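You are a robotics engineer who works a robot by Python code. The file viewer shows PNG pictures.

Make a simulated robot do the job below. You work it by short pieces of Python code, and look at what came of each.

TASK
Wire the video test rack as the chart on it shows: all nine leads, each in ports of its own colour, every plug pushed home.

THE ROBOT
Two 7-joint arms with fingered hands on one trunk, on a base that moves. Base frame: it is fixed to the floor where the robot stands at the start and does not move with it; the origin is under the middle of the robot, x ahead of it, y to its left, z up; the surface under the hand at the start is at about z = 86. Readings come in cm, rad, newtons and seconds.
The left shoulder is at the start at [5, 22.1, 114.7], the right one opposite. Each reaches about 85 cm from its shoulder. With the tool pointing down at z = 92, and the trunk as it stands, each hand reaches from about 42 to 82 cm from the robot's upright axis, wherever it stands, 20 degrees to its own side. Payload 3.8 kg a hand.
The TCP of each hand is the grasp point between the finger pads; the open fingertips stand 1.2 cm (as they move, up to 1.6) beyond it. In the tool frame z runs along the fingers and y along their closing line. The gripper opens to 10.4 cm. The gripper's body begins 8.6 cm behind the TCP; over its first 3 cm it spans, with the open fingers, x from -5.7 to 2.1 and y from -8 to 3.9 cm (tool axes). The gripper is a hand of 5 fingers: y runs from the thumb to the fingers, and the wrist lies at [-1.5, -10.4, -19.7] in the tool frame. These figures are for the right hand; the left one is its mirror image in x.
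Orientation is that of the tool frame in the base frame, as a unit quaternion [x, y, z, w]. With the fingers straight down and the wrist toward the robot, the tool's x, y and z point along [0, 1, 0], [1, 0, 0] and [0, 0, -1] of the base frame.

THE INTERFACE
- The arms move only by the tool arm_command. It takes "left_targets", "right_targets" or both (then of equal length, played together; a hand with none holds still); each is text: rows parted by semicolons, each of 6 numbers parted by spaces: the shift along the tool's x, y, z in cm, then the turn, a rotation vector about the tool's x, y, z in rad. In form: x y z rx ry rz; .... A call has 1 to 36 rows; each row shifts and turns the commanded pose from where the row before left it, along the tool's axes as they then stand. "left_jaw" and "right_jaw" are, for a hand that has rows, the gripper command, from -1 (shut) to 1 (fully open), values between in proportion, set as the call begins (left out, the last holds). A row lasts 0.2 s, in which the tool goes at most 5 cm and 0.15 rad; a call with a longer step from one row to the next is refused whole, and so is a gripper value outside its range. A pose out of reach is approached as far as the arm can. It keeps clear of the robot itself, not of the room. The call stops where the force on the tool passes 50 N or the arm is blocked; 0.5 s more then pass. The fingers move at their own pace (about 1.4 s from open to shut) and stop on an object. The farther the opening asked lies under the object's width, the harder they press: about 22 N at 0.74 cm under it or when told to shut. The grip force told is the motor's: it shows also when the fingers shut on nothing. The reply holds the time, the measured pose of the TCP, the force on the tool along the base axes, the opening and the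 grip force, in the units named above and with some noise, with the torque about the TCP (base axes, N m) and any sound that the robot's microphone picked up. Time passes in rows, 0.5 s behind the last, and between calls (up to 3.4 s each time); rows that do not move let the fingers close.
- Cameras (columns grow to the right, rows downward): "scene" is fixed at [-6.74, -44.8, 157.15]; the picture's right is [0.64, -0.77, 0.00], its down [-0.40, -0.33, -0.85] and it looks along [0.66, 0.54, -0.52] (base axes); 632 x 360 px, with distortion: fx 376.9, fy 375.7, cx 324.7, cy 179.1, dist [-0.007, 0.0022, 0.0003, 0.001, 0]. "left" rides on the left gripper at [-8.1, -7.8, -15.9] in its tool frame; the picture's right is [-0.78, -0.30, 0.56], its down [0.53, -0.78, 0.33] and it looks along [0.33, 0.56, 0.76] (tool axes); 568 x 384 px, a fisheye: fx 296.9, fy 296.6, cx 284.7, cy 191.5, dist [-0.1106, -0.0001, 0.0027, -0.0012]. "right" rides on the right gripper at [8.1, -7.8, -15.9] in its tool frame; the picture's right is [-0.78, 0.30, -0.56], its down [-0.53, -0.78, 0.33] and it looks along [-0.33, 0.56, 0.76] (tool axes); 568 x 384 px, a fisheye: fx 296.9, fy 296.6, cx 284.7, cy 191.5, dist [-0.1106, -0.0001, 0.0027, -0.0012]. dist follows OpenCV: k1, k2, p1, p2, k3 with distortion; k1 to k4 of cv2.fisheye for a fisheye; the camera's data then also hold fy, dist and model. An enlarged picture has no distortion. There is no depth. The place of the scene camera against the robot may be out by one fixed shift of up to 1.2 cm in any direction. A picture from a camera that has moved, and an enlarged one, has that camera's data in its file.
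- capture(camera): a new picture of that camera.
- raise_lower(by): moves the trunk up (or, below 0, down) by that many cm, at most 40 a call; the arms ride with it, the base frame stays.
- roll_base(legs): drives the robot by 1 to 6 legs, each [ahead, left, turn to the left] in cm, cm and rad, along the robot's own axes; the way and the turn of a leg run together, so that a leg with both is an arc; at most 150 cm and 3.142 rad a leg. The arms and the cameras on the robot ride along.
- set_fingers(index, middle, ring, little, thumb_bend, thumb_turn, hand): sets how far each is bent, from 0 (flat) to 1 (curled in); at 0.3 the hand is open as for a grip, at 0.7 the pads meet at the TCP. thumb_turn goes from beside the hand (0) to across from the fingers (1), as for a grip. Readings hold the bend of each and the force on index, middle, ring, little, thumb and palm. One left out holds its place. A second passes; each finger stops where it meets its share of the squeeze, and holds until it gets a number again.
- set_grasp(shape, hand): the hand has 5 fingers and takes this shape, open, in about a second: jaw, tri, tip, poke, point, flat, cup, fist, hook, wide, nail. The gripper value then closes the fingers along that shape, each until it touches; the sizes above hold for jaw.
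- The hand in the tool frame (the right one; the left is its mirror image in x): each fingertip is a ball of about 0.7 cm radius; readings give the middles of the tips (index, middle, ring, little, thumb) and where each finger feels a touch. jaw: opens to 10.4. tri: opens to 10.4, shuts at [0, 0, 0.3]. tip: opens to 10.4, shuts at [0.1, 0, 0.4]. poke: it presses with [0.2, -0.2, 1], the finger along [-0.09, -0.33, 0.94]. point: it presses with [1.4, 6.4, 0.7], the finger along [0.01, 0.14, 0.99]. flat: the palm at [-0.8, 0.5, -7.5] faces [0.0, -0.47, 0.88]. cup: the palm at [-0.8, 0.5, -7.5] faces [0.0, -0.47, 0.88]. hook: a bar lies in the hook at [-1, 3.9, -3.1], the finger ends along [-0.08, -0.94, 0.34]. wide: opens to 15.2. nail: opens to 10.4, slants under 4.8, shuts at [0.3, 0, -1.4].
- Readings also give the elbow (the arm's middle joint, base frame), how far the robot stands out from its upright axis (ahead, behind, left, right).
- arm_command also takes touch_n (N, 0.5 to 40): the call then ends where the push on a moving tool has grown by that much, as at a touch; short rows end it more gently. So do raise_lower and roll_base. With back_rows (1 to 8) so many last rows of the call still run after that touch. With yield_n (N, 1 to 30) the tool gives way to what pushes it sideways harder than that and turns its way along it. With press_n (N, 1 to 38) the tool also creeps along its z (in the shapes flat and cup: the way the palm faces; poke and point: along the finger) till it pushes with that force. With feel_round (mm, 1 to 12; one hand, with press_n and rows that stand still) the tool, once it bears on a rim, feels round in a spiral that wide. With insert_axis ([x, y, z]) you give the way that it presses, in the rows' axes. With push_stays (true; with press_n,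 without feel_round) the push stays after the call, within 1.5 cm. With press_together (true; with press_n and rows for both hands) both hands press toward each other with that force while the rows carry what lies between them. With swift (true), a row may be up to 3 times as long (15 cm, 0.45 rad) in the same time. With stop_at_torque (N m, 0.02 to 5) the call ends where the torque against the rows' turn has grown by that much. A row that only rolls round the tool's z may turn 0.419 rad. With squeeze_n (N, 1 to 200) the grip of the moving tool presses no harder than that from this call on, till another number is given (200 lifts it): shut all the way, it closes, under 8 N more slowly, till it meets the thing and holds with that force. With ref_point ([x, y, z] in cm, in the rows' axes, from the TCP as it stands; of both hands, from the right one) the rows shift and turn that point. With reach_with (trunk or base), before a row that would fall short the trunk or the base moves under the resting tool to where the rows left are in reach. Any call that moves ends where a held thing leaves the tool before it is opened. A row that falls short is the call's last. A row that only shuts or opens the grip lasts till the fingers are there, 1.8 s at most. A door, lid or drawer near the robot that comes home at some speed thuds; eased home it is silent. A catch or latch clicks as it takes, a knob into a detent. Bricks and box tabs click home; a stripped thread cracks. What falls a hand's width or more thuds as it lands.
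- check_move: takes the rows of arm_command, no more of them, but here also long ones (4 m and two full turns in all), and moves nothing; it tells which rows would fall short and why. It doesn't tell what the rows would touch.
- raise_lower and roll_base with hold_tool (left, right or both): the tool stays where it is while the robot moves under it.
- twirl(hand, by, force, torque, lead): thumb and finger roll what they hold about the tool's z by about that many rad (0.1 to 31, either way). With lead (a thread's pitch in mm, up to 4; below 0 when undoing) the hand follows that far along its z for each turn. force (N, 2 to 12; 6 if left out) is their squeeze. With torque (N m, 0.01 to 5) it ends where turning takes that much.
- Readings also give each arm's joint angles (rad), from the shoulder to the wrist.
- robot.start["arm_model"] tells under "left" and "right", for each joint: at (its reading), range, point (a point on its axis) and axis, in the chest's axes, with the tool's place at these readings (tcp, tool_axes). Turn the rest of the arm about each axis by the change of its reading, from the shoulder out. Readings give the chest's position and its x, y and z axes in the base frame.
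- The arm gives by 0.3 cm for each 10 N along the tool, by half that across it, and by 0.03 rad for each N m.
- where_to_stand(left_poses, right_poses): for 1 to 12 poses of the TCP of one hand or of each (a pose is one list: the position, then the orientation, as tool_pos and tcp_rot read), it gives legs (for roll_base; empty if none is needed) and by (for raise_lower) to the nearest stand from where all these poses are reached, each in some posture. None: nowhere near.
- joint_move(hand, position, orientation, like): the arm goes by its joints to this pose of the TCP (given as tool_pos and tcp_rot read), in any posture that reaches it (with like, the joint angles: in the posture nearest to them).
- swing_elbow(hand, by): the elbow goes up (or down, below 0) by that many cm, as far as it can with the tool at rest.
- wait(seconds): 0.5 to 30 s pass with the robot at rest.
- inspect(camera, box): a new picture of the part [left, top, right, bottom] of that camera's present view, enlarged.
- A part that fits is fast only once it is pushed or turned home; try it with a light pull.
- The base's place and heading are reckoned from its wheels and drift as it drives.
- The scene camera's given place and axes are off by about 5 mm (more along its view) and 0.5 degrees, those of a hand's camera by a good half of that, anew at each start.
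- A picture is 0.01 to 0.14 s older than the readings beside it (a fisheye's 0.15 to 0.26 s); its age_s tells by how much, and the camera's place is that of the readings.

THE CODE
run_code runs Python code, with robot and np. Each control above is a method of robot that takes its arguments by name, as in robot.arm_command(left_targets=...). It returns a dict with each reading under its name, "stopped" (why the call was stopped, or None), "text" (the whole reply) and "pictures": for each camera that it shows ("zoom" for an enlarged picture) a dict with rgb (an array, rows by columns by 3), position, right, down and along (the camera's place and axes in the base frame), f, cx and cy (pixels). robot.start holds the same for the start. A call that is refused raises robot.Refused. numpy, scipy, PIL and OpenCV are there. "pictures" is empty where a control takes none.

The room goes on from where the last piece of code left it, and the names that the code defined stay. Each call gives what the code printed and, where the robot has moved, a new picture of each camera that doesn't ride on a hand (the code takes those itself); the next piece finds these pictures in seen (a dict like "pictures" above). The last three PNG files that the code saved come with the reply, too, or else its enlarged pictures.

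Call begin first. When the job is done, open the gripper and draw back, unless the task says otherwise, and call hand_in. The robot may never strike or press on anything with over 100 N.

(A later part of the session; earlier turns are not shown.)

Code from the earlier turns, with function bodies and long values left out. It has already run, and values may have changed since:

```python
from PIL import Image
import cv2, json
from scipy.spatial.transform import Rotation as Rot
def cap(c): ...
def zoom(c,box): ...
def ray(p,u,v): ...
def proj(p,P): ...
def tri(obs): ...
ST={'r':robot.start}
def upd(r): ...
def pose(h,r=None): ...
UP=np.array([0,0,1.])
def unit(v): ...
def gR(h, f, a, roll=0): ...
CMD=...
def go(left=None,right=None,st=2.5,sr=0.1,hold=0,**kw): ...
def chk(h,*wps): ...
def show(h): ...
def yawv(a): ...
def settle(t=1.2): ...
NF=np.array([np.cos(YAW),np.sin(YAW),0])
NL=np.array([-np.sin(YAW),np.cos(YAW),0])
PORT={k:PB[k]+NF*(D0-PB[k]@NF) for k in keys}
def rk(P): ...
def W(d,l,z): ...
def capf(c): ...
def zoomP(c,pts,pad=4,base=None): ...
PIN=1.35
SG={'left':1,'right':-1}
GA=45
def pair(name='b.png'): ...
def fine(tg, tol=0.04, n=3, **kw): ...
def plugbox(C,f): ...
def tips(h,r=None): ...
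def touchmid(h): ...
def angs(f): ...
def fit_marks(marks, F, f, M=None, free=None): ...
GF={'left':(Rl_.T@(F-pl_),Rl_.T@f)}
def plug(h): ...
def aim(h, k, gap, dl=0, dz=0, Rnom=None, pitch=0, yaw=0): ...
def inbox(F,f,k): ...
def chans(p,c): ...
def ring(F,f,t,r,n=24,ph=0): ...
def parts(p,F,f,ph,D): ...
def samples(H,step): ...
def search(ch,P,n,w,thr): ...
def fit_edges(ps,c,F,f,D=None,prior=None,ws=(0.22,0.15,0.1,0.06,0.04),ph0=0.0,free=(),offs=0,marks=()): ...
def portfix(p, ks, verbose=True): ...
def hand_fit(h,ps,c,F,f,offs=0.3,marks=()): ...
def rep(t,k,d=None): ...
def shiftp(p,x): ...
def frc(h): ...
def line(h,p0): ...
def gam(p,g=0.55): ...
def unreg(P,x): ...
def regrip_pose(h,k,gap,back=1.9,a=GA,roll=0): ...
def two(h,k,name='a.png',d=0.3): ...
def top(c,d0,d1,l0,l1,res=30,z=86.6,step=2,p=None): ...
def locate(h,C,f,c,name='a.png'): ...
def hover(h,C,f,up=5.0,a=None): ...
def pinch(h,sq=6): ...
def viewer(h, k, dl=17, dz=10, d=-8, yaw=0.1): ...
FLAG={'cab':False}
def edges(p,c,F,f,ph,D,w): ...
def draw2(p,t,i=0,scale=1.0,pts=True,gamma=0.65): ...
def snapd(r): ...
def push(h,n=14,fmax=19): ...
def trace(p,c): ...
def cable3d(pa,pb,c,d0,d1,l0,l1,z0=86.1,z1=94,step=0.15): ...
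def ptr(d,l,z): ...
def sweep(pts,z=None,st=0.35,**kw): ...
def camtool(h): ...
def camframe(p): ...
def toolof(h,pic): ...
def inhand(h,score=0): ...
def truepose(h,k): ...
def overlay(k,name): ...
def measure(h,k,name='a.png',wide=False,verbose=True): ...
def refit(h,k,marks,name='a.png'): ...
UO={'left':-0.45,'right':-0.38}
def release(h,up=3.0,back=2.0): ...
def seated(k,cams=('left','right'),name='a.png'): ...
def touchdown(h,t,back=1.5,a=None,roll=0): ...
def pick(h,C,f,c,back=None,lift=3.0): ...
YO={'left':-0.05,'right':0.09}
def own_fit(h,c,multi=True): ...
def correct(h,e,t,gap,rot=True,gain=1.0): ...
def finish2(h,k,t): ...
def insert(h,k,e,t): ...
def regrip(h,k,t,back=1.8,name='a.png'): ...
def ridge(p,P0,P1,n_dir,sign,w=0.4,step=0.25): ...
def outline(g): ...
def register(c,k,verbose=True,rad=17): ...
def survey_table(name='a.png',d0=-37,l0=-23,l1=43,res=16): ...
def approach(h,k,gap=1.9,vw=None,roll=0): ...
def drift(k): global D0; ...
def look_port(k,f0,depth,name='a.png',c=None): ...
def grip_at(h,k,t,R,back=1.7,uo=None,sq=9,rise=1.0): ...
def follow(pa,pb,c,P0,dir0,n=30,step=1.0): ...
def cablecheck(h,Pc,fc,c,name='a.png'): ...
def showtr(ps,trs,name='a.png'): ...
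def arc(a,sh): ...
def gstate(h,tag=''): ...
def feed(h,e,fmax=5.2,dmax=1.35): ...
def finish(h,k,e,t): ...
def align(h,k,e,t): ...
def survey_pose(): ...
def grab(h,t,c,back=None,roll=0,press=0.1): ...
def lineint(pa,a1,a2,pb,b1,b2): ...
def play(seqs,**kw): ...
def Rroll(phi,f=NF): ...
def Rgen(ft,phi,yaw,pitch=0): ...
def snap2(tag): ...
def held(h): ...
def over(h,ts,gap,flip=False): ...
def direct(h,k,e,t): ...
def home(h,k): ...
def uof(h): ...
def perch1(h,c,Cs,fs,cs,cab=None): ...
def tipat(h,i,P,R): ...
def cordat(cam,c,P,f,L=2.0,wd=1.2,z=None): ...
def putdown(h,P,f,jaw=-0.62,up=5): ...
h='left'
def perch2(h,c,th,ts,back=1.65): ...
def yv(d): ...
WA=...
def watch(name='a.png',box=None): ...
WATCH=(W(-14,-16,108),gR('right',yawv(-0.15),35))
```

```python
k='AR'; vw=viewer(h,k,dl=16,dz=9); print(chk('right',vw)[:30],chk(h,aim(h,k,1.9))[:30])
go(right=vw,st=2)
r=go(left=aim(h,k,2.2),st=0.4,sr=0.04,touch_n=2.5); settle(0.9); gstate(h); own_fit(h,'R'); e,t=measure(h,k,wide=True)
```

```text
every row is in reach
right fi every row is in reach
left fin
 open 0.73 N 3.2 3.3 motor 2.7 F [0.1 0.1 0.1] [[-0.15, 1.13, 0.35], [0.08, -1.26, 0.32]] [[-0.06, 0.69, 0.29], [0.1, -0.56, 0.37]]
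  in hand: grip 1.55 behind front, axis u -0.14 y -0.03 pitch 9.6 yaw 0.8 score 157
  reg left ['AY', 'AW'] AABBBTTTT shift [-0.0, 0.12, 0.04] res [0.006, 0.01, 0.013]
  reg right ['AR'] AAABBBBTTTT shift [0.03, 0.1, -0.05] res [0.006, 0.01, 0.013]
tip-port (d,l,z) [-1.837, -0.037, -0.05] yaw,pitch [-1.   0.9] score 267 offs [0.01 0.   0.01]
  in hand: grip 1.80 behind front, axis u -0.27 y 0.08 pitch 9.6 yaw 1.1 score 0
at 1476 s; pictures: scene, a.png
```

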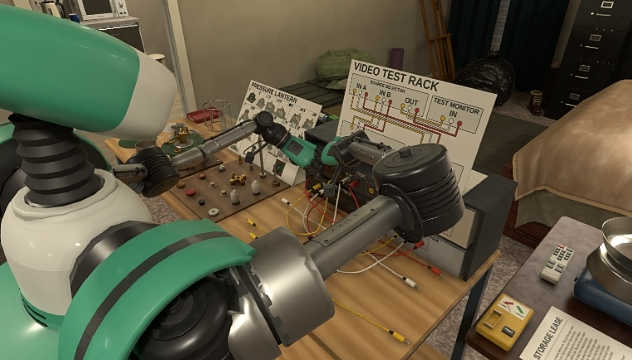

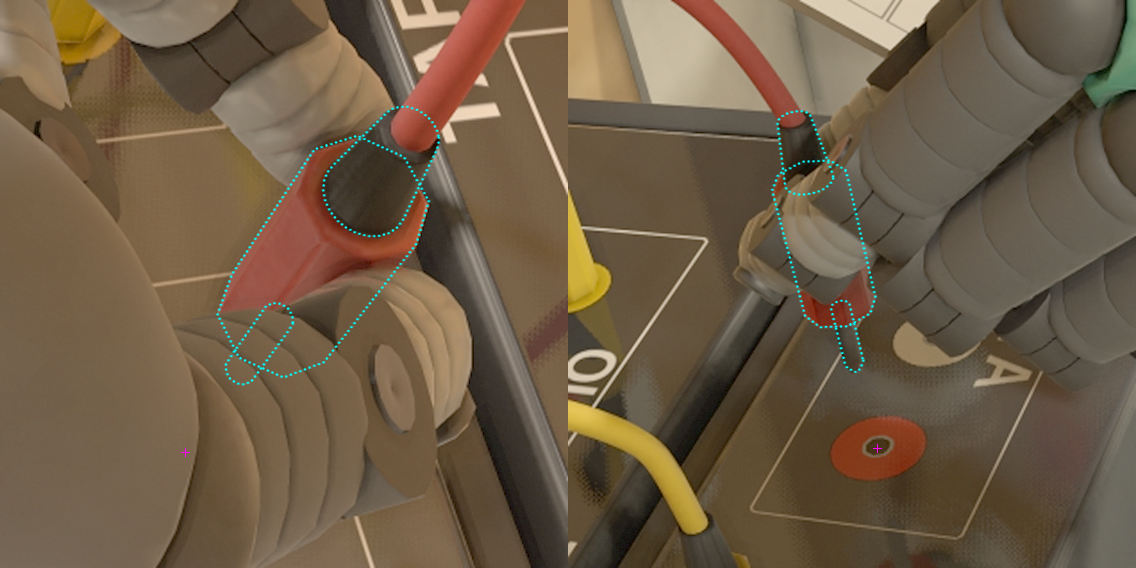

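```python
def regrip(h,k,t,back=1.8,name='a.png',roll=0):
    F=frc(h); go(**{h:(CMD[h][0]+NF*min(F[0],0)*0.04,None)},st=0.15,hold=1)
    go(**{h:(None,None),h+'_jaw':-0.66},squeeze_n=200,hold=3)
    p0,R0=CMD[h]; R1=gR(h,NF,GA,roll)
    if Rot.from_matrix(R1@R0.T).magnitude()>0.07:
        m=p0+R0@np.array([0,0,0.35]); go(**{h:(m-R1@np.array([0,0,0.35]),R1)},st=0.2,sr=0.04)
    settle(0.8)
    xo=register(h,k,False); base=capf(h); p,R=toolof(h,shiftp(base,xo)); GF[h]=(R.T@(t['F']-p),R.T@t['f'])
    e,t=measure(h,k,name=name,verbose=False)
    if np.abs(angs(t['f'])).max()>6 or e[0]<0.5 or t['score']<100: print('plug not firm'); return None
    for i in range(3):
        p,R=ST['true'] if i==0 else truepose(h,k); u=R@np.array([SG[h]*0.707,0,-0.707]); f0=R@np.array([SG[h]*0.707,0,0.707])
        d=t['F']-t['f']*back-f0*0.27-u*UO[h]-R[:,1]*YO[h]-p; print('  shift',np.round([d@NF,d@NL,d[2]],2))
        if np.linalg.norm(d)<0.15 or i==2: break
        go(**{h:(CMD[h][0]+d*(1 if i==0 else 0.7),None)},st=0.2,hold=1); settle(0.7)
    go(**{h:(None,None),h+'_jaw':-1},squeeze_n=7,hold=6)
    r=go(**{h:(None,None),h+'_jaw':-1},squeeze_n=17,hold=3); print('  grip',r[h+'_finger forces'][0],r[h+'_finger forces'][4],r[h+'_opening'],frc(h))
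    return t
go(left=(None,None),left_jaw=-1,squeeze_n=8,hold=2); print(insert(h,k,e,t))
```

```text
tip-port (d,l,z) [-0.617, -0.028, -0.03] yaw,pitch [-1.   0.8] score 273 offs [0.01 0.   0.01]
  in hand: grip 1.83 behind front, axis u -0.28 y 0.10 pitch 9.5 yaw 1.1 score 0
tip-port (d,l,z) [-0.269, 0.015, 0.093] yaw,pitch [-0.9  1. ] score 267 offs [ 0. -0.  0.]
  in hand: grip 1.80 behind front, axis u -0.27 y 0.09 pitch 9.8 yaw 1.0 score 0
  cmd depth 0.03 F [-0.4 -0.1 -0.2] (3.1, 3.1) 0.73 
  cmd depth 0.33 F [-1.4 -0.5 -0.2] (3.5, 3.2) 0.73 
  cmd depth 0.50 F [-2.  -0.1 -0.1] (5.2, 4.8) 0.7 
  cmd depth 0.67 F [-2.8 -0.1 -0.4] (8.0, 7.9) 0.83 
  cmd depth 0.84 F [-2.8 -0.7 -0.3] (8.4, 7.7) 0.83 
  cmd depth 1.01 F [-3.4  0.  -0.1] (8.3, 7.7) 0.83 
  cmd depth 1.18 F [-5.2 -0.7 -0.6] (9.0, 7.8) 0.83 
  cmd depth 1.35 F [-7.2 -0.8 -0.4] (8.9, 7.9) 0.83 
tip-port (d,l,z) [0.785, 0.013, 0.019] yaw,pitch [-1.6  0.9] score 295 offs [0.01 0.   0.01]
  in hand: grip 1.55 behind front, axis u -0.24 y 0.07 pitch 9.7 yaw 1.5 score 0
tip-port (d,l,z) [0.825, 0.001, -0.012] yaw,pitch [-1.5 -0. ] score 255 offs [0.01 0.   0.02]
  in hand: grip 1.58 behind front, axis u -0.26 y 0.26 pitch -0.4 yaw 1.5 score 0
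  shift [-0.22 -0.31  0.19]
  shift [0.11 0.01 0.04]
  grip 16.7 16.4 0.48 [ 1.2  0.  -0.2]
  moved [0.13 0.02 0.11] F [-3.4 -0.5 -0.3] 17.3 17.3 0.48 
  moved [ 0.21 -0.09  0.15] F [-7.9  0.4 -0.3] 17.5 18.2 0.49 
  moved [ 0.19 -0.21  0.16] F [-9.5  0.1 -0.2] 18.5 18.3 0.49 
  moved [ 0.6  -0.09  0.1 ] F [-10.3  -0.4   0.2] 19.3 19.2 0.55 
  moved [ 0.57 -0.1   0.15] F [-9.1  0.1  0.4] 19.0 19.0 0.55 SNAP
  moved [ 0.74 -0.15  0.13] F [-8.8 -0.1 -0.1] 18.7 18.8 0.55 
  moved [ 0.66 -0.13  0.07] F [-13.2  -0.7   0.5] 18.8 18.3 0.54 
  last [-16.8  -0.6   0.4]
released [-4.5  0.   0.3] [-0.6 -0.1 -0. ] 1.7
AR SEAT gap (d,l,z) [-0.02, -0.0, 0.01] [-0.6  0.1] 349
True
at 1515 s; pictures: scene, a.png
```

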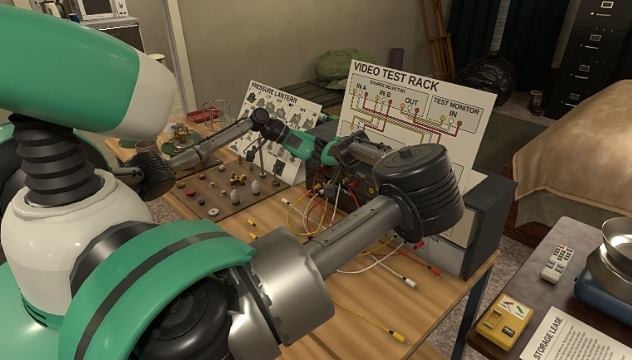

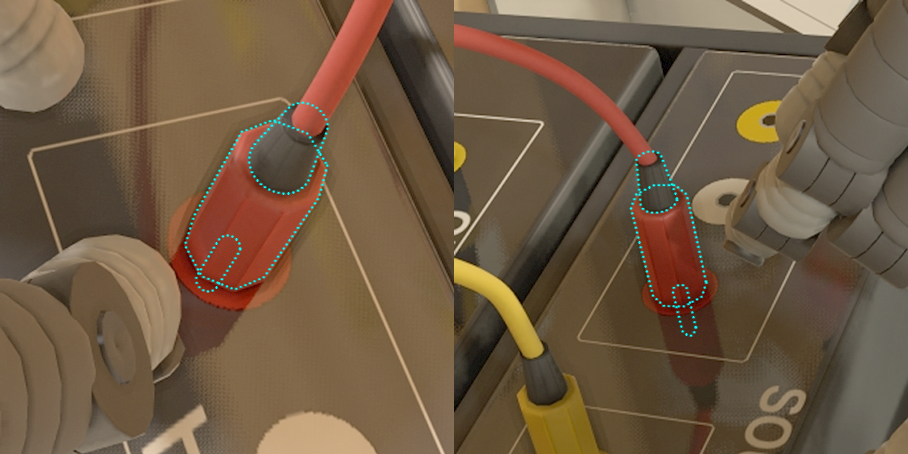

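```python
go(left=(W(-9,27,109),gR('left',yawv(0.1),42)),right=WATCH,st=1.5)
go(left=(W(-22,30,108),gR('left',yawv(1.75),45)),st=2,sr=0.09); settle()
zl=zoomP('left',[W(d,l,z) for d in (-25,5) for l in (42,62) for z in (87,108)]); zs=zoom('scene',[180,80,330,230])
Image.fromarray(np.hstack([gam(zl,0.7),cv2.resize(gam(zs,0.8),(568,568))])).save('a.png'); print(zs['rgb'].shape); pair('b.png')
```

```text
(357, 632, 3)
at 1525 s; pictures: scene, a.png, b.png
```

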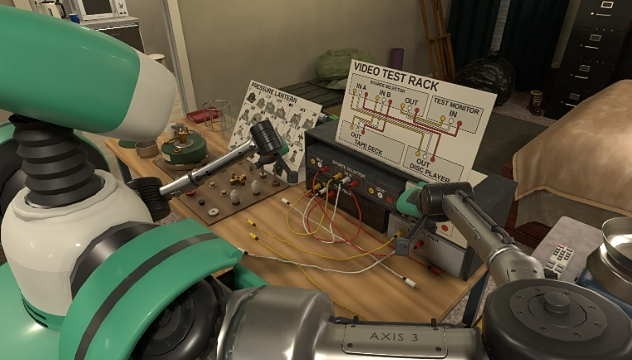

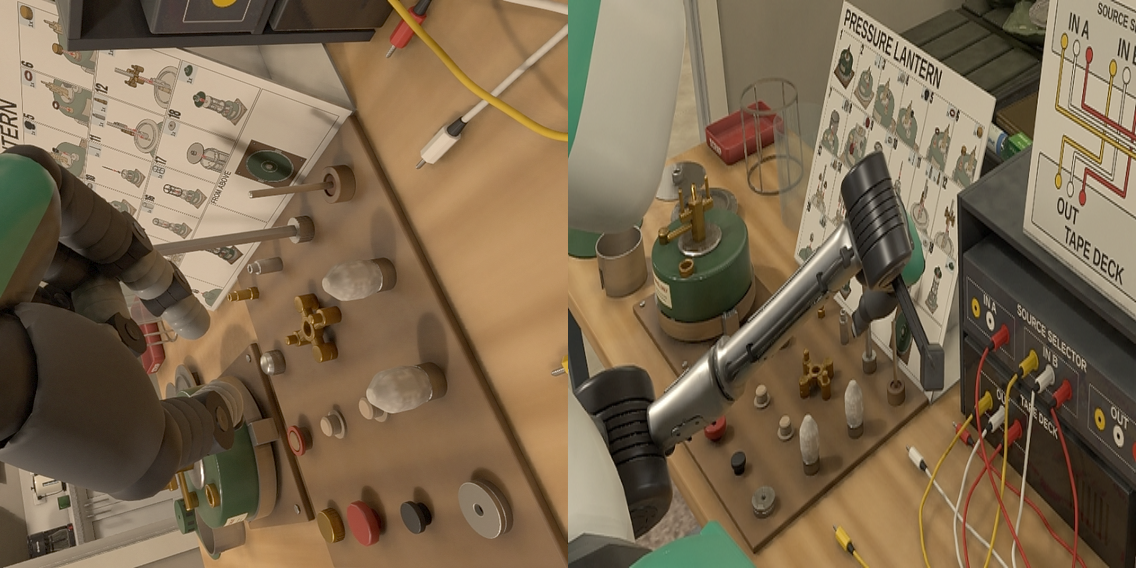

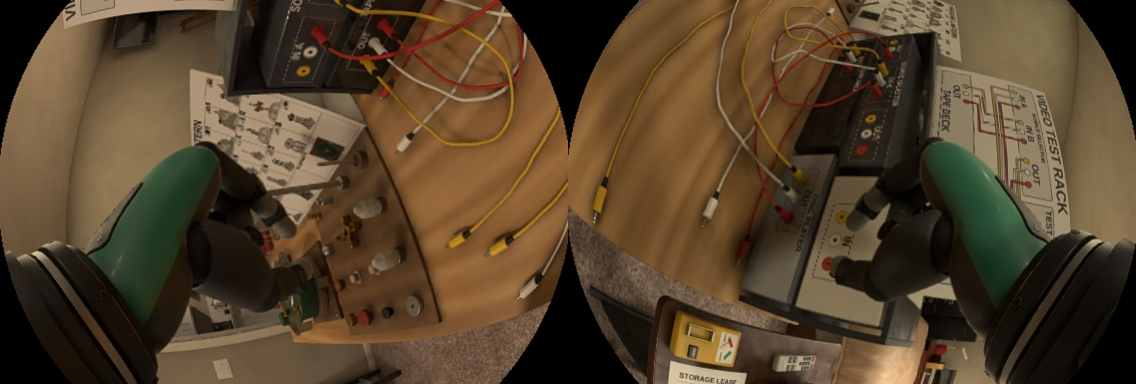

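```python
def onz(p,u,v,z):
    o,d=ray(p,u,v); return o+d*(z-o[2])/d[2]
def height(p,B,u,v):
    zs_=np.arange(86,125,0.1); uv=proj(p,np.c_[np.full(len(zs_),B[0]),np.full(len(zs_),B[1]),zs_]); i=np.argmin(np.hypot(uv[:,0]-u,uv[:,1]-v)); return zs_[i]
B1=onz(zl,345,183,87.2); B2=onz(zl,310,229,87.2); print('short',rk(B1),height(zl,B1,250,194),'tall',rk(B2),height(zl,B2,150,250))
sc=seen['scene']; print('scene tall top',height(sc,B2,259,137),proj(sc,[B2]))
print('chart foot',rk(onz(zl,357,112,86.1)),rk(onz(zl,325,45,86.1)))
X,e_=tri([(zl,357,112),(sc,297,184)]); print(rk(X),e_)
lp=cap('left'); X,e_=tri([(lp,191,70),(sc,321,105)]); print('chart top right',rk(X),e_)
for kk in ('AW','AY'):
    R=gR('left',NF,40); P=PORT[kk]-NF*2
    print(kk,'cam',rk(P+R@np.array([-8.1,-7.8,-15.9])),'wrist',rk(P+R@np.array([1.5,-10.4,-19.7])))
```

```text
short [-6.63 46.29 87.2 ] 95.49999999999946 tall [-6.79 53.44 87.2 ] 102.19999999999908
scene tall top 102.29999999999907 [261.71 175.01]
chart foot [-2.45 42.81 86.1 ] [ 4.57 42.68 86.1 ]
[-9.57 32.05 94.72] [1.1036423910079873, 1.1036423910079929]
chart top right [ 10.83  41.   112.47] [0.2092146685609025, 0.20921466856093618]
AW cam [-18.43  38.6  105.93] wrist [-13.51  41.2  115.02]
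AY cam [-18.43  41.8  105.93] wrist [-13.51  44.4  115.02]
at 1525 s; pictures: none, as the robot has not moved
```

```python
h='left'; FLAG['cab']=True; C=W(-34.0,27.5,86.65); f=yv(112)
print(chk(h,(W(-32,27,99),gR(h,f,45)),hover(h,C,f),(C+UP*0.4,gR(h,f,45)))[:300])
go(left=(W(-32,27,99),gR(h,f,45)),st=1.5)
r=go(left=hover(h,C,f),left_jaw=-0.62,squeeze_n=200,st=1.0); settle(); show(h); print(ST['r']['left_elbow'])
t=locate(h,C,f,'W'); Image.fromarray(ST['loc_'+h]).save('a.png')
```

```text
every row is in reach
left fingertips at the last pose, as now bent (base frame): [[40.5, 24.6, 86.7], [39.4, 21.2, 90.9], [38.9, 21.6, 92.7], [38.7, 21.9, 93.9], [37.3, 23.6, 86.7]]
left pos [39.09, 23.55, 91.74] err [0.24 0.28 0.04] F [-0.09, 0.12, 0.12] open 1.85 grip 0.1 ff [0.0, 0.0, 0.1, 0.0, 0.0, 0.0] q [0.103, 0.216, -0.564, 1.967, -0.775, -1.831, 0.326]
[6.3, 26.76, 98.81]
left plug at [-34.48  26.43  86.55] yaw 107.2 score 179
at 1531 s; pictures: scene, a.png
```

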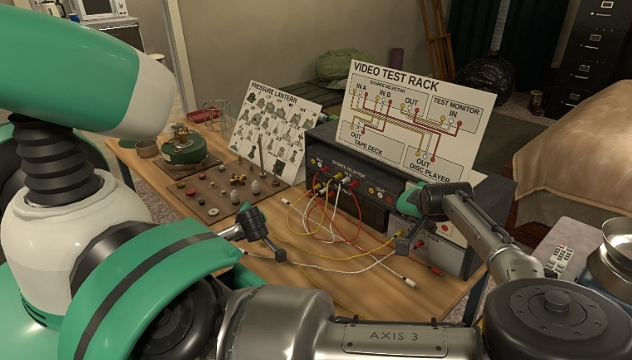

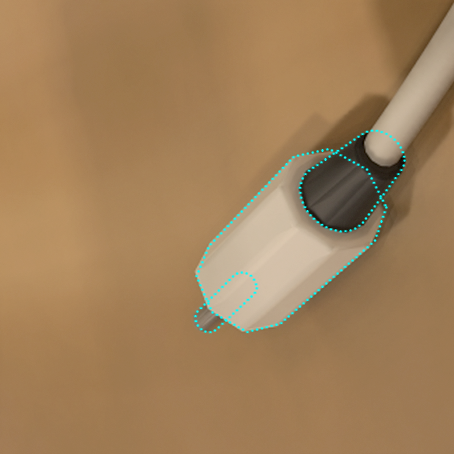

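```python
def seat(h,c,Cs,fs,cs,yaw=None,cab=None):
    own=FLAG['cab']; cab=own if cab is None else cab
    tg=over(h,dict(C=Cs,f=fs if yaw is None else yv(yaw)),1.5); r=go(**{h:tg},st=0.45,sr=0.05,touch_n=2.5); settle(0.9); gstate(h)
    th=own_fit(h,c); FLAG['cab']=cab; ts=locate(h,Cs,fs,cs); FLAG['cab']=own
    Image.fromarray(np.hstack([ST['own'],ST['loc_'+h]])).save('b.png'); print('rel',rk(th['C'])-rk(ts['C']))
    if ts['score']>80 and th['score']>70 and not r['stopped']: return perch2(h,c,th,ts)
    return False
grab(h,t,'W',back=1.5)
if ST['r'][h+'_finger forces'][0]>1.2: print(seat(h,'W',W(-27.65,29.35,86.55),yv(92),'Y',yaw=102))
```

```text
STOPPED: stopped in row 10 (left hand): the force on the tool changed by as much as was asked; the commanded p
left down: z 87.06 off [ 0.15 -0.09] [-0.6  0.2  1.7]
pressed open 1.99 N 1.6 2.0 motor 0.0 F [-0.5 -1.   3.3] [[-0.02, 1.81, 0.35], [0.08, -1.75, 0.27]] [[-0.31, 2.0, 1.28], [-0.3, -2.06, 1.16]]
left pinch open 0.56 ff 10.3 6.4 F [1.1 0.2 4.3] z 87.21 [[-0.02, 1.15, 0.49], [-0.02, -1.01, 0.28]] [[-0.26, 1.06, 0.77], [-0.12, -0.55, 0.48]]
lifted open 0.62 N 3.9 3.9 motor 3.1 F [-0.3 -0.1 -0.2] [[-0.04, 1.05, 0.41], [0.01, -1.12, 0.35]] [[-0.13, 0.72, 0.52], [-0.13, -0.54, 0.35]]
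  in hand: grip 1.19 behind front, axis u -0.56 y -0.02 pitch 1.3 yaw -0.6 score 144
 open 0.48 N 3.4 3.3 motor 3.0 F [ 0.2 -0.1 -0.3] [[0.02, 1.2, 0.49], [0.01, -1.12, 0.35]] [[-0.04, 0.7, 0.49], [-0.12, -0.51, 0.41]]
  in hand: grip 1.25 behind front, axis u -0.55 y 0.02 pitch 3.3 yaw -3.7 score 145
left plug at [-28.2   29.64  86.55] yaw 92.6 score 153
rel [ 0.46 -0.06  2.9 ]
rest z 88.25 open 0.5 N 6.5 6.9 motor 7.3 F [-0.3  0.7  3.1] [[-0.14, 1.2, 0.47], [0.06, -0.95, 0.27]] [[-0.08, 0.68, 0.51], [-0.12, -0.49, 0.42]]
loose 1.00 open 0.99 N 0.0 0.1 motor 0.0 F [-0.   0.3  0.9] [[-0.17, 1.56, 0.48], [0.08, -1.16, 0.3]] [None, None]
 down 0.19 open 0.99 N 0.1 0.1 motor 0.1 F [0.3 0.2 0. ] [[-0.17, 1.56, 0.48], [0.08, -1.16, 0.3]] [None, None]
  in hand: grip 1.16 behind front, axis u -0.25 y 0.10 pitch 4.5 yaw -0.5 score 167
left pinch open 0.94 ff 6.1 6.1 F [-0.  -0.1 -0.1] z 88.17 [[-0.19, 1.24, 0.41], [-0.04, -1.08, 0.24]] [[-0.12, 0.71, 0.38], [-0.03, -0.45, 0.37]]
lifted open 0.94 N 6.0 6.1 motor 5.6 F [-0.2 -0.2 -0.4] [[-0.19, 1.24, 0.41], [-0.04, -1.08, 0.24]] [[-0.1, 0.68, 0.44], [0.01, -0.51, 0.37]]
  in hand: grip 1.06 behind front, axis u -0.18 y 0.04 pitch 4.7 yaw 0.6 score 150
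True
at 1559 s; pictures: scene, b.png, a.png
```

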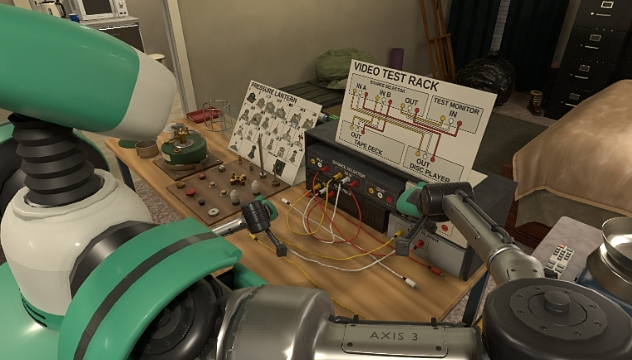

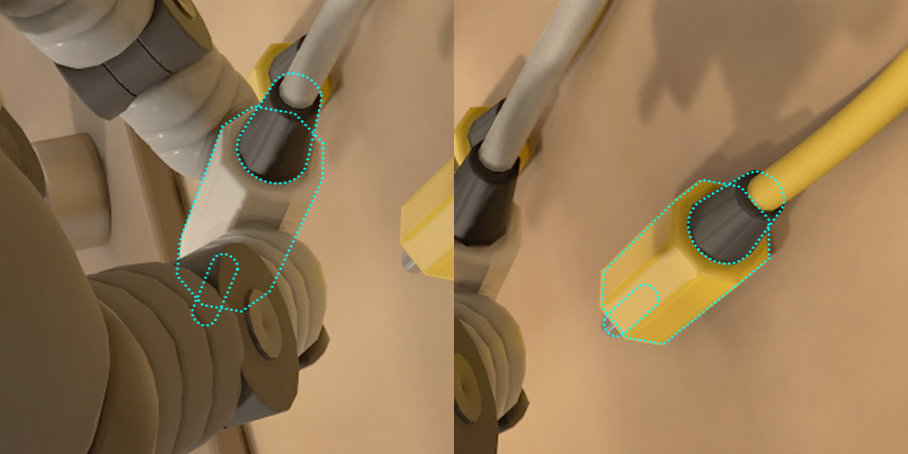

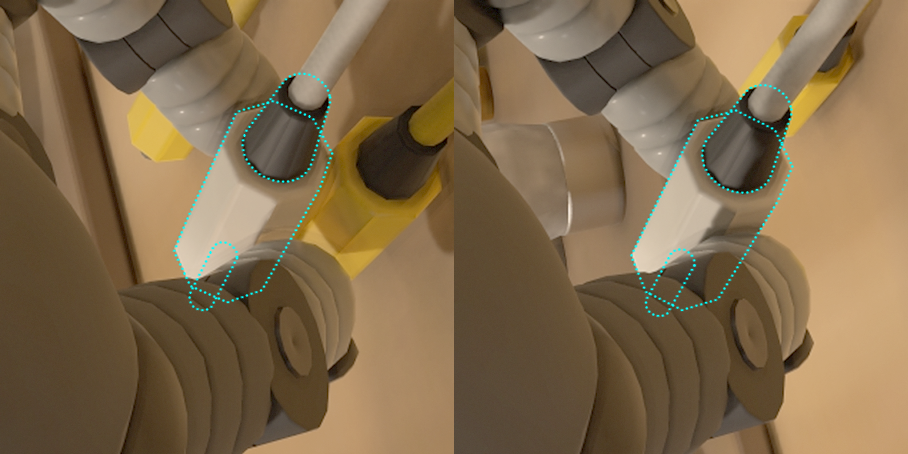

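```python
WA=[(W(-30,25,97),gR(h,yv(115),55)),(W(-28,22.5,108),gR(h,yv(118),66)),(W(-20,19,117),gR(h,yv(112),75)),(W(-13,24,116),gR(h,yv(95),72)),(W(-11,30.5,109),gR(h,yv(60),58)),(W(-8.5,31.2,103),gR(h,yv(15),45))]
print(chk(h,*WA)[:30])
for w in WA[:4]:
    r=go(left=w,st=0.55,sr=0.05,touch_n=2.5); gstate(h)
    if r['stopped']: break
settle(0.8); own_fit(h,'W'); watch()
```

```text
every row is in reach
left fin
 open 0.48 N 5.6 5.6 motor 6.5 F [-0.3 -0.3 -0.9] [[-0.2, 1.23, 0.46], [0.09, -1.01, 0.23]] [[0.01, 0.77, 0.32], [0.11, -0.46, 0.23]]
 open 0.58 N 5.9 5.9 motor 6.8 F [ 0.4 -0.2  0.1] [[0.01, 1.17, 0.49], [0.09, -1.01, 0.23]] [[0.06, 0.75, 0.39], [0.01, -0.5, 0.3]]
 open 0.57 N 5.9 5.9 motor 6.0 F [ 1.1  0.7 -0.5] [[0.01, 1.17, 0.49], [0.09, -1.01, 0.23]] [[-0.01, 0.74, 0.42], [0.0, -0.49, 0.34]]
 open 0.57 N 5.9 5.9 motor 6.5 F [ 0.7  1.1 -1. ] [[0.01, 1.17, 0.49], [0.09, -1.01, 0.23]] [[0.01, 0.85, 0.41], [0.04, -0.52, 0.29]]
  in hand: grip 1.03 behind front, axis u -0.17 y 0.04 pitch 6.9 yaw -0.0 score 136
at 1578 s; pictures: scene, a.png
```

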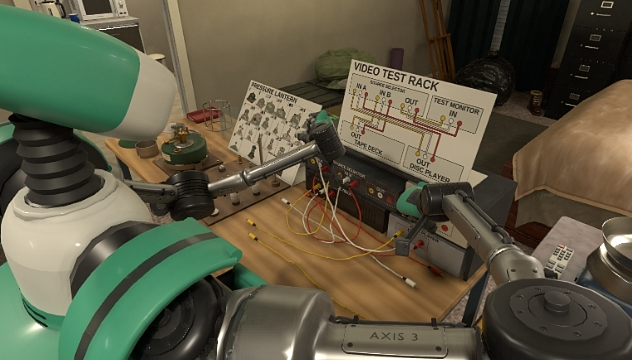

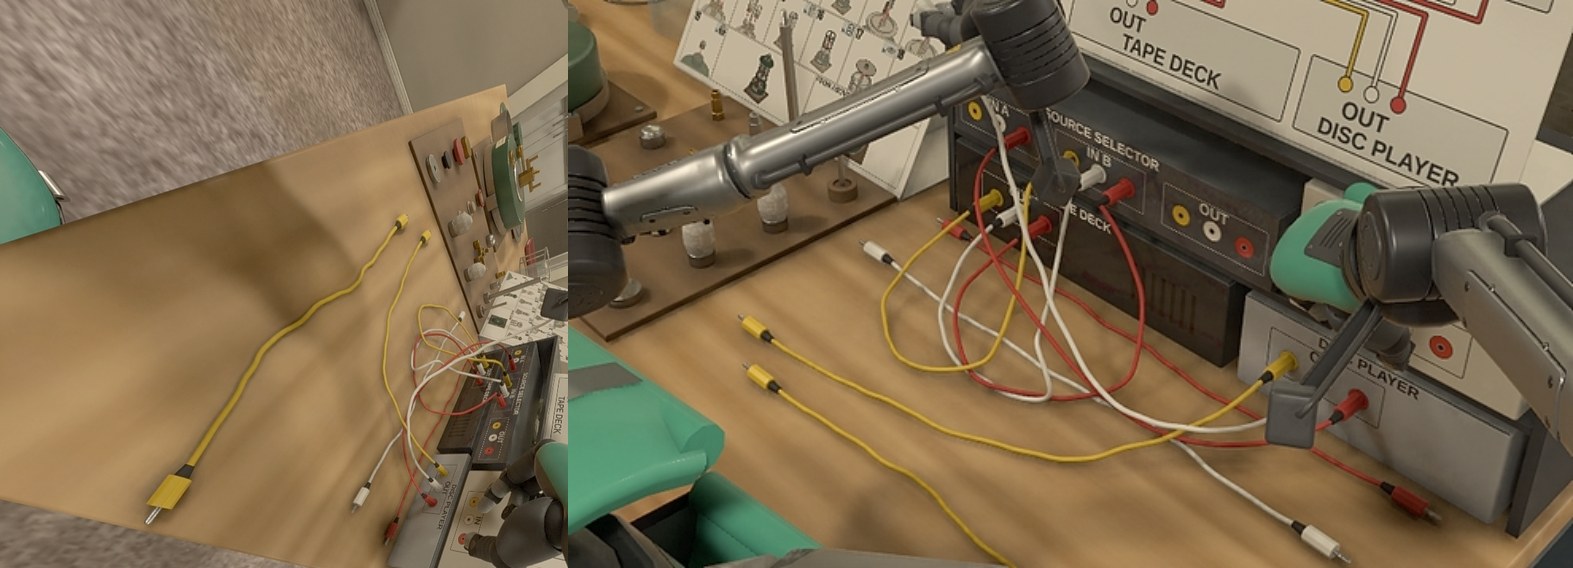

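```python
for w in WA[4:]:
    r=go(left=w,st=0.55,sr=0.05,touch_n=2.5); gstate(h)
    if r['stopped']: break
if not r['stopped']:
    settle(0.8); own_fit(h,'W')
    k='AW'; vw=viewer(h,k,dl=16,dz=9); print(chk('right',vw)[:30],chk(h,aim(h,k,1.9))[:30])
    go(right=vw,st=2)
    r=go(left=aim(h,k,2.3),st=0.4,sr=0.04,touch_n=2.5); settle(0.9); gstate(h); own_fit(h,'W'); e,t=measure(h,k,wide=True); pair('b.png')
```

```text
open 0.57 N 6.0 5.9 motor 5.9 F [-0.5 -0.4  0.1] [[0.01, 1.17, 0.49], [0.09, -1.01, 0.23]] [[0.0, 0.79, 0.44], [-0.04, -0.39, 0.24]]
 open 0.71 N 5.7 5.5 motor 5.6 F [-0.5 -0.2 -0.6] [[0.01, 1.17, 0.49], [0.1, -1.01, 0.17]] [[-0.01, 0.89, 0.35], [0.14, -0.35, 0.31]]
  in hand: grip 1.02 behind front, axis u -0.21 y 0.05 pitch 8.0 yaw -0.2 score 154
every row is in reach
right fi every row is in reach
left fin
 open 0.54 N 5.5 5.5 motor 5.8 F [-0.3 -0.1  0. ] [[-0.04, 1.21, 0.54], [-0.11, -1.14, 0.33]] [[-0.1, 0.7, 0.38], [-0.09, -0.53, 0.38]]
  in hand: grip 1.11 behind front, axis u -0.27 y 0.02 pitch 10.4 yaw -4.1 score 162
  reg left ['AY'] AAABBBTTTT shift [0.1, -0.01, 0.03] res [0.003, 0.009, 0.009]
  reg right ['AW'] AAABBBBTTTT shift [-0.05, 0.13, -0.02] res [0.006, 0.009, 0.014]
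tip-port (d,l,z) [-2.158, 0.205, 0.193] yaw,pitch [4.6 3.1] score 292 offs [ 0.01 -0.    0.02]
  in hand: grip 1.36 behind front, axis u -0.40 y 0.13 pitch 10.6 yaw -4.9 score 0
at 1595 s; pictures: scene, a.png, b.png
```

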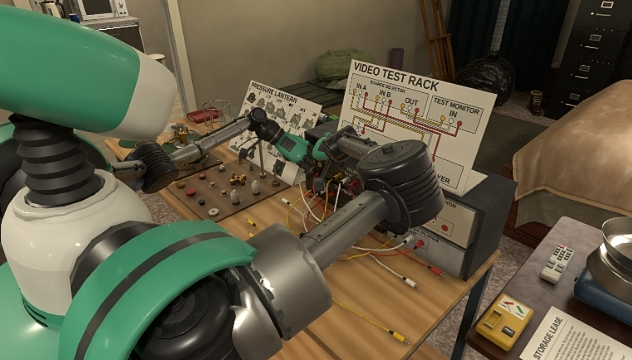

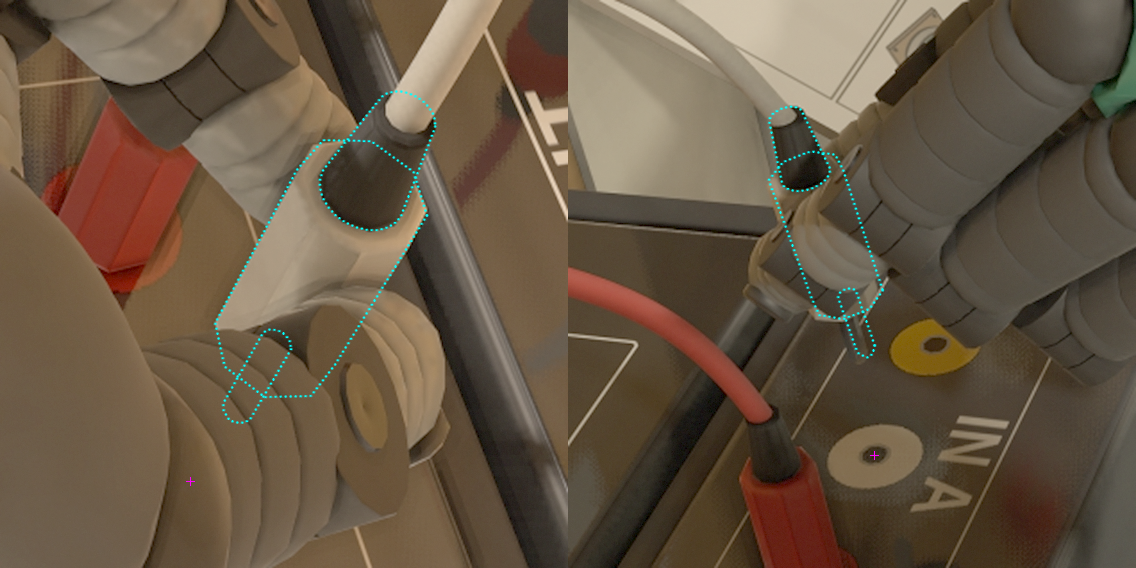

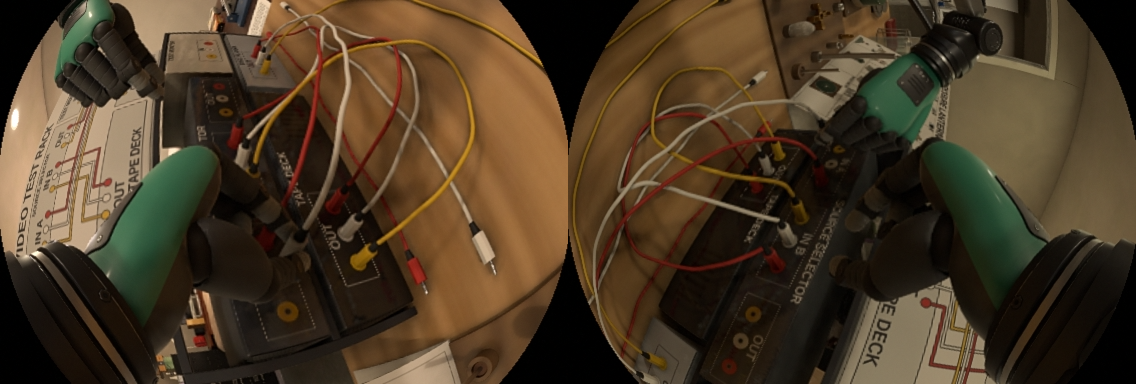

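```python
def steer(h,t,pitch=2.5):
    p,R=CMD[h]; tip=p+R@(GF[h][0]+GF[h][1]*PIN); want=unit(NF+UP*np.tan(np.radians(pitch)))
    Rc=Rot.from_rotvec(np.cross(t['f'],want)).as_matrix(); go(**{h:(tip+Rc@(p-tip),Rc@R)},st=0.3,sr=0.025,hold=1); settle(0.9)
steer(h,t); e,t=measure(h,k,verbose=False)
go(left=(None,None),left_jaw=-1,squeeze_n=8,hold=2); print(insert(h,k,e,t))
```

```text
tip-port (d,l,z) [-2.131, 0.07, 0.214] yaw,pitch [-1.9  2.8] score 280 offs [ 0.01 -0.    0.02]
  in hand: grip 1.36 behind front, axis u -0.40 y 0.17 pitch 10.9 yaw -3.4 score 0
tip-port (d,l,z) [-0.582, -0.152, 0.105] yaw,pitch [-3.3  1.8] score 285 offs [ 0.01 -0.    0.02]
  in hand: grip 1.38 behind front, axis u -0.34 y 0.10 pitch 12.6 yaw 0.1 score 0
tip-port (d,l,z) [-0.373, -0.084, 0.032] yaw,pitch [-2.1  1.9] score 275 offs [ 0.01 -0.    0.02]
  in hand: grip 1.35 behind front, axis u -0.37 y 0.17 pitch 12.7 yaw -1.0 score 0
  cmd depth -0.07 F [-0.4 -0.3 -0.1] (7.3, 7.3) 0.71 
  cmd depth 0.10 F [-0.5 -0.   0.3] (7.3, 7.2) 0.71 
  cmd depth 0.40 F [-0.  -0.3 -0.1] (7.3, 7.1) 0.72 
  cmd depth 0.57 F [-0.2  0.3  0.2] (7.3, 7.3) 0.72 
  cmd depth 0.74 F [-0.2  0.1  0.1] (7.2, 7.2) 0.72 
pose error left [-1.08 -0.52  0.2 ] 0.015
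Traceback (most recent call last):
  File "code92", line 13, in finish
    if not feed(h,e): two(h,k,'a.png',0.9); return False
           ~~~~^^^^^
  File "code92", line 6, in feed
    r=go(**{h:(CMD[h][0]+NF*step+lat+(NL*F[1]+UP*F[2])*0.02*(d>0.2),None)},st=0.08,hold=2); lat=lat*0; d+=step; F=frc(h)
  File "code8", line 35, in go
    return play(seqs,**kw)
  File "code109", line 13, in play
    raise RuntimeError('fell short: '+str(bad)+' '+r['text'][:300])
RuntimeError: fell short: ['left'] t: 1609.9
left_tool_pos: [69.91, 23.59, 99.27]
left_tcp_rot: [0.953, -0.077, 0.294, 0.021]
left_ft_force: [-0.3, -0.6, -0.5]
left_mean force: [0.06, -0.05, -0.37]
left_torque: [-0.02, -0.01, 0.05]
left_opening: 0.72
left_gripper_force: 8.4
left_shape: tip
left_bend: [0.65, 1.0, 1.0, 1.0, 0.68, 1.0]
at 1610 s; pictures: scene, a.png
```

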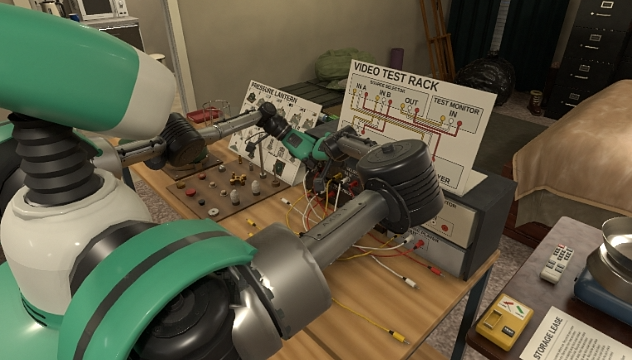

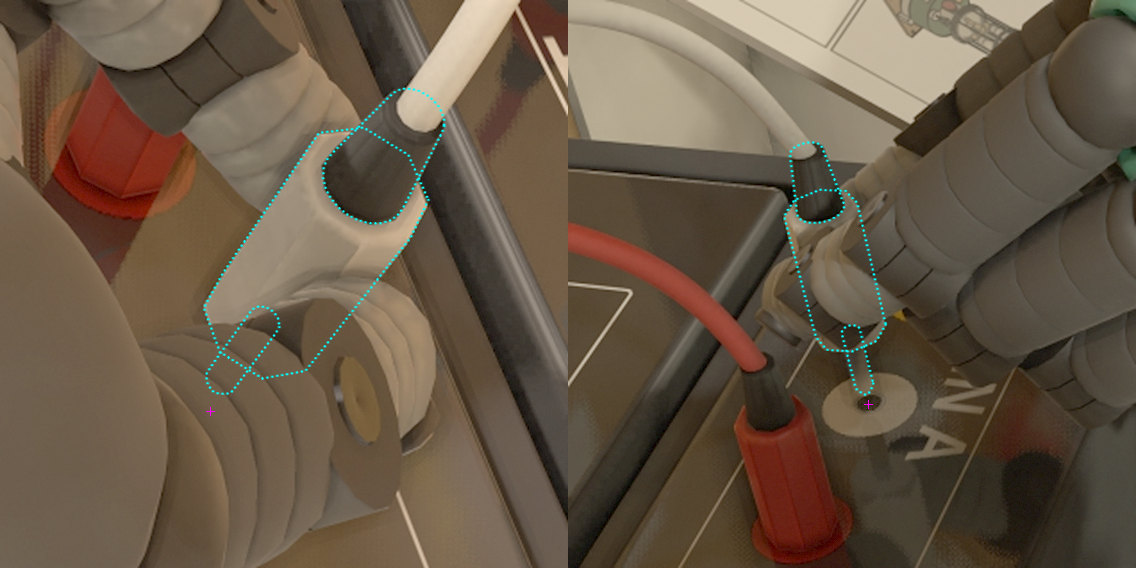

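```python
print(ST['r']['text'][:2000]); settle(0.8); e,t=measure(h,k,verbose=False)
print(chk(h,(CMD[h][0]+NF*1.0,CMD[h][1]),(CMD[h][0]+NF*2.0,CMD[h][1])))
```

```text
t: 1609.9
left_tool_pos: [69.91, 23.59, 99.27]
left_tcp_rot: [0.953, -0.077, 0.294, 0.021]
left_ft_force: [-0.3, -0.6, -0.5]
left_mean force: [0.06, -0.05, -0.37]
left_torque: [-0.02, -0.01, 0.05]
left_opening: 0.72
left_gripper_force: 8.4
left_shape: tip
left_bend: [0.65, 1.0, 1.0, 1.0, 0.68, 1.0]
left_finger forces: [7.1, 0.0, 0.0, 0.0, 7.3, 0.0]
left_fingertips: [[-0.13, 1.22, 0.41], [0.92, -0.28, -5.93], [2.55, -0.4, -6.48], [3.68, -0.5, -7.09], [0.01, -1.0, 0.29]]
left_touch: [[-0.1, 0.77, 0.49], -, -, -, [0.03, -0.51, 0.4]]
left_joint angles: [1.312, 0.276, -0.504, 0.227, 1.4, -1.271, -2.271]
left_elbow: [30.03, 28.5, 121.79]
right_tool_pos: [63.43, 8.82, 107.97]
right_tcp_rot: [0.0, 0.924, 0.001, 0.382]
right_ft_force: [0.2, -0.3, 0.3]
right_mean force: [-0.09, -0.08, 0.31]
right_torque: [-0.01, -0.02, 0.0]
right_opening: 1.68
right_gripper_force: 0.0
right_shape: tip
right_bend: [0.61, 0.93, 0.95, 0.96, 0.64, 1.0]
right_finger forces: [0.0, 0.1, 0.0, 0.0, 0.0, 0.1]
right_fingertips: [[-0.01, 1.69, 0.35], [-0.9, -0.4, -4.8], [-2.49, -0.62, -5.43], [-3.66, -0.79, -6.21], [-0.04, -1.83, 0.43]]
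right_joint angles: [1.805, 0.239, -2.002, 1.309, 1.445, -0.323, -0.531]
right_elbow: [30.48, -26.08, 132.13]
left joints allow a turn about the tool's z of: [0.0, -2.618]
trunk travel left (down, up): [-34.7, 10.9]
robot x, y, heading: [-0.1, -0.07, 0.006]
stands out: [72.0, 31.6, 41.6, 34.1]
chest position: [-2.05, 0.0, 127.67]
chest axes: [[0.9995, 0.0, -0.0331], [0.0, 1.0, -0.0001], [0.0331, 0.0001, 0.9995]]
tip-port (d,l,z) [-0.155, -0.346, 0.125] yaw,pitch [-1.4  3.7] score 258 offs [ 0.01 -0.    0.01]
  in hand: grip 1.36 behind front, axis u -0.38 y 0.19 pitch 14.5 yaw -1.7 score 0
left hand would fall short: row 1, 2 (row 1: the arm is stretched; short by 1.0 cm and 0.0 rad; the last pose is in reach with the trunk moved by -10.0 cm; with reach_with the robot looks for a place from which the rows are in reach)
left fingertips at the last pose, as now bent (base frame): [[71.9, 22.3, 99.0], [69.4, 24.2, 104.7], [70.4, 24.1, 106.1], [71.1, 24.1, 107.3], [72.2, 24.5, 99.1]]
at 1611 s; pictures: scene, a.png
```

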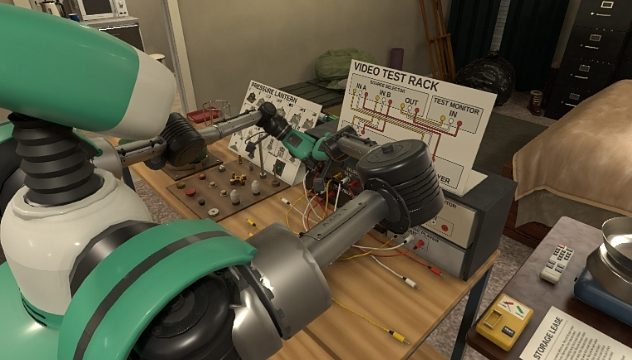

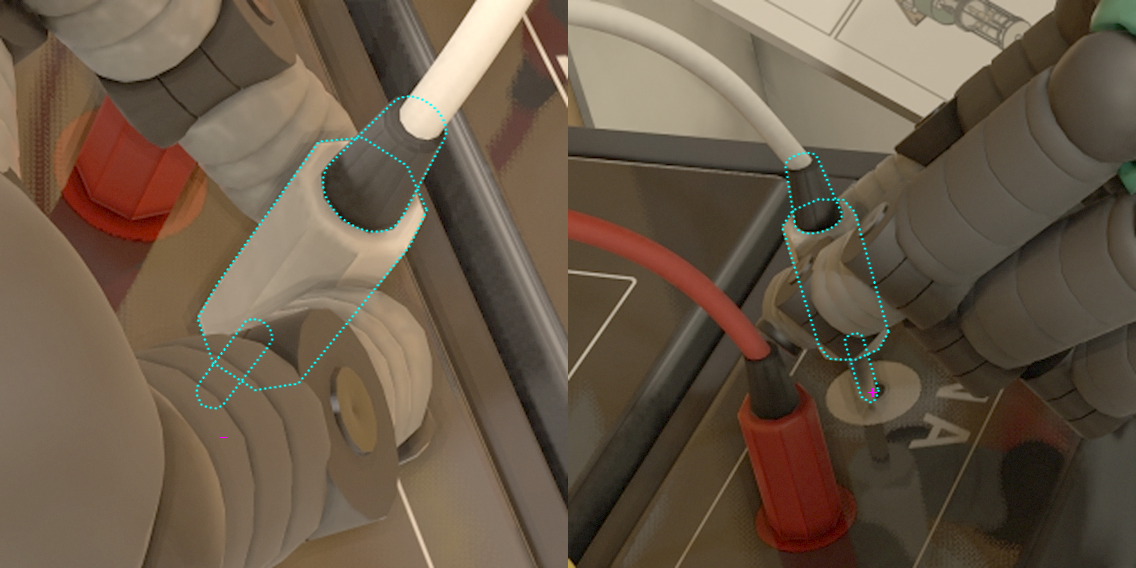

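```python
def resync(hs=('left','right'),n=4):
    acc={x:[] for x in hs}
    for i in range(n):
        settle(0.5)
        for x in hs: acc[x].append(pose(x))
    for x in hs: CMD[x]=(np.mean([p for p,R in acc[x]],0),Rot.from_matrix([R for p,R in acc[x]]).mean().as_matrix())
resync(('left',),2)
go(left=(CMD[h][0]-NF*2.2+NL*0.2,None),st=0.3); before={x:pose(x)[0] for x in SG}
r=upd(robot.raise_lower(by=-11,hold_tool='both')); print(r['stopped']); resync()
for x in SG: print(x,np.round(CMD[x][0]-before[x],2),ST['r'][x+'_elbow'],ST['r'][x+'_joint angles'])
gstate(h); print(chk(h,(CMD[h][0]+NF*5,CMD[h][1]))[:60]); e,t=measure(h,k,wide=True)
```

```text
None
left [ 0.08  0.08 -0.  ] [28.51, 36.59, 106.39] [1.199, 0.559, -0.483, 1.051, 1.438, -1.442, -1.759]
right [ 0.03 -0.13  0.14] [31.58, -28.47, 126.02] [2.079, 0.318, -1.883, 1.433, 1.593, -0.513, -0.583]
 open 0.75 N 7.8 7.8 motor 8.0 F [-0.1 -0.1 -0.1] [[-0.13, 1.22, 0.41], [0.1, -0.99, 0.22]] [[-0.1, 0.74, 0.4], [-0.02, -0.56, 0.23]]
every row is in reach
left fingertips at the last pose, as n
  reg left ['AY'] AAABBTTTT shift [-0.06, 0.13, 0.02] res [0.005, 0.008, 0.013]
  reg right ['AW'] AAABBBBTTTT shift [-0.06, 0.11, -0.02] res [0.007, 0.01, 0.013]
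tip-port (d,l,z) [-2.355, -0.185, 0.214] yaw,pitch [-1.6  4.7] score 301 offs [ 0.01 -0.    0.01]
  in hand: grip 1.37 behind front, axis u -0.33 y 0.18 pitch 15.5 yaw -1.6 score 0
at 1619 s; pictures: scene, a.png
```

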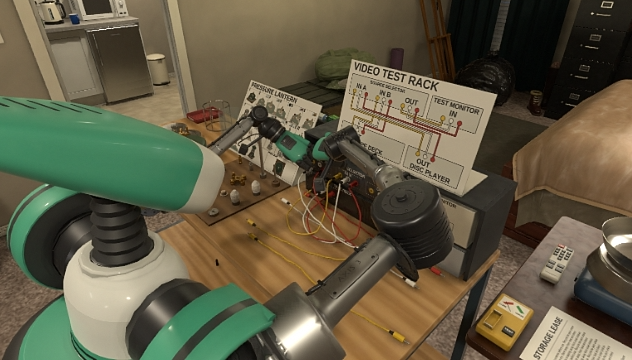

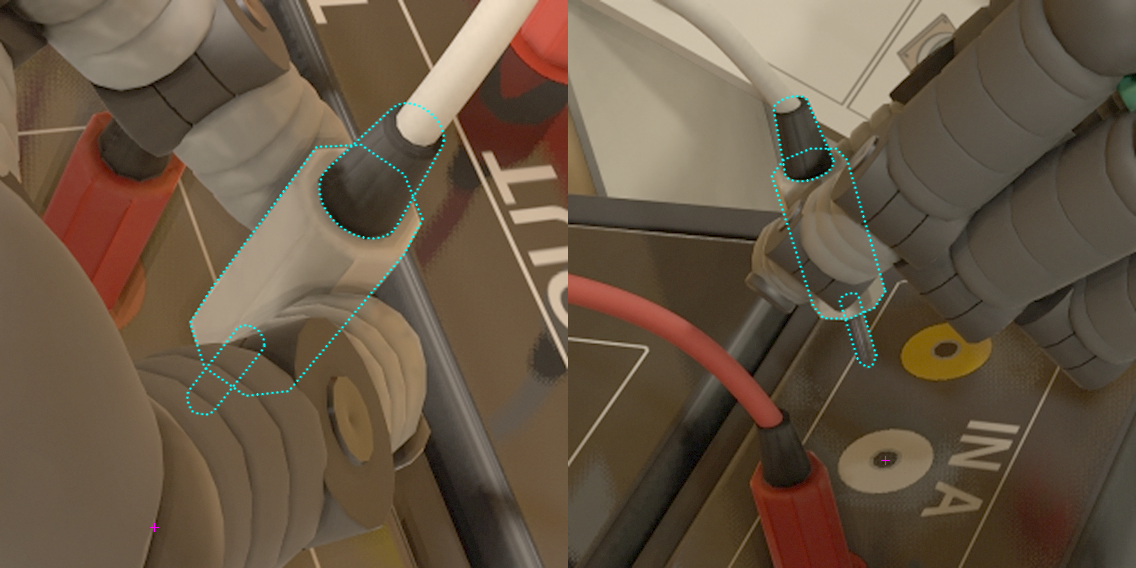

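```python
correct(h,e,t,0.6,rot=False); e,t=measure(h,k,verbose=False)
for i in range(3):
    correct(h,e,t,0.3,False,0.75); e,t=measure(h,k,verbose=False)
    if np.hypot(e[1],e[2])<0.13: break
if np.hypot(e[1],e[2])<0.16 and abs(angs(t['f'])).max()<8:
    ok=feed(h,e,fmax=2.6,dmax=0.6); e,t=measure(h,k,verbose=False)
```

```text
tip-port (d,l,z) [-0.558, 0.147, 0.116] yaw,pitch [-0.6  5.3] score 284 offs [ 0.01 -0.    0.01]
  in hand: grip 1.36 behind front, axis u -0.33 y 0.18 pitch 16.1 yaw -2.6 score 0
tip-port (d,l,z) [-0.35, 0.027, 0.051] yaw,pitch [0.1 5.9] score 267 offs [ 0.01 -0.    0.01]
  in hand: grip 1.35 behind front, axis u -0.33 y 0.17 pitch 16.6 yaw -3.3 score 0
  cmd depth -0.05 F [ 0.2 -0.2 -0.1] (7.5, 7.4) 0.64 
  cmd depth 0.12 F [-0.1  1.3  0. ] (7.2, 8.0) 0.64 
  cmd depth 0.42 F [-2.1  0.6 -0.4] (7.4, 7.9) 0.64 
  cmd depth 0.59 F [-4.6  0.3 -0.3] (7.7, 8.2) 0.64 
tip-port (d,l,z) [0.311, 0.033, 0.085] yaw,pitch [2.3 7. ] score 251 offs [0.   0.   0.01]
  in hand: grip 1.29 behind front, axis u -0.37 y 0.14 pitch 17.8 yaw -5.5 score 0
at 1629 s; pictures: scene, a.png
```

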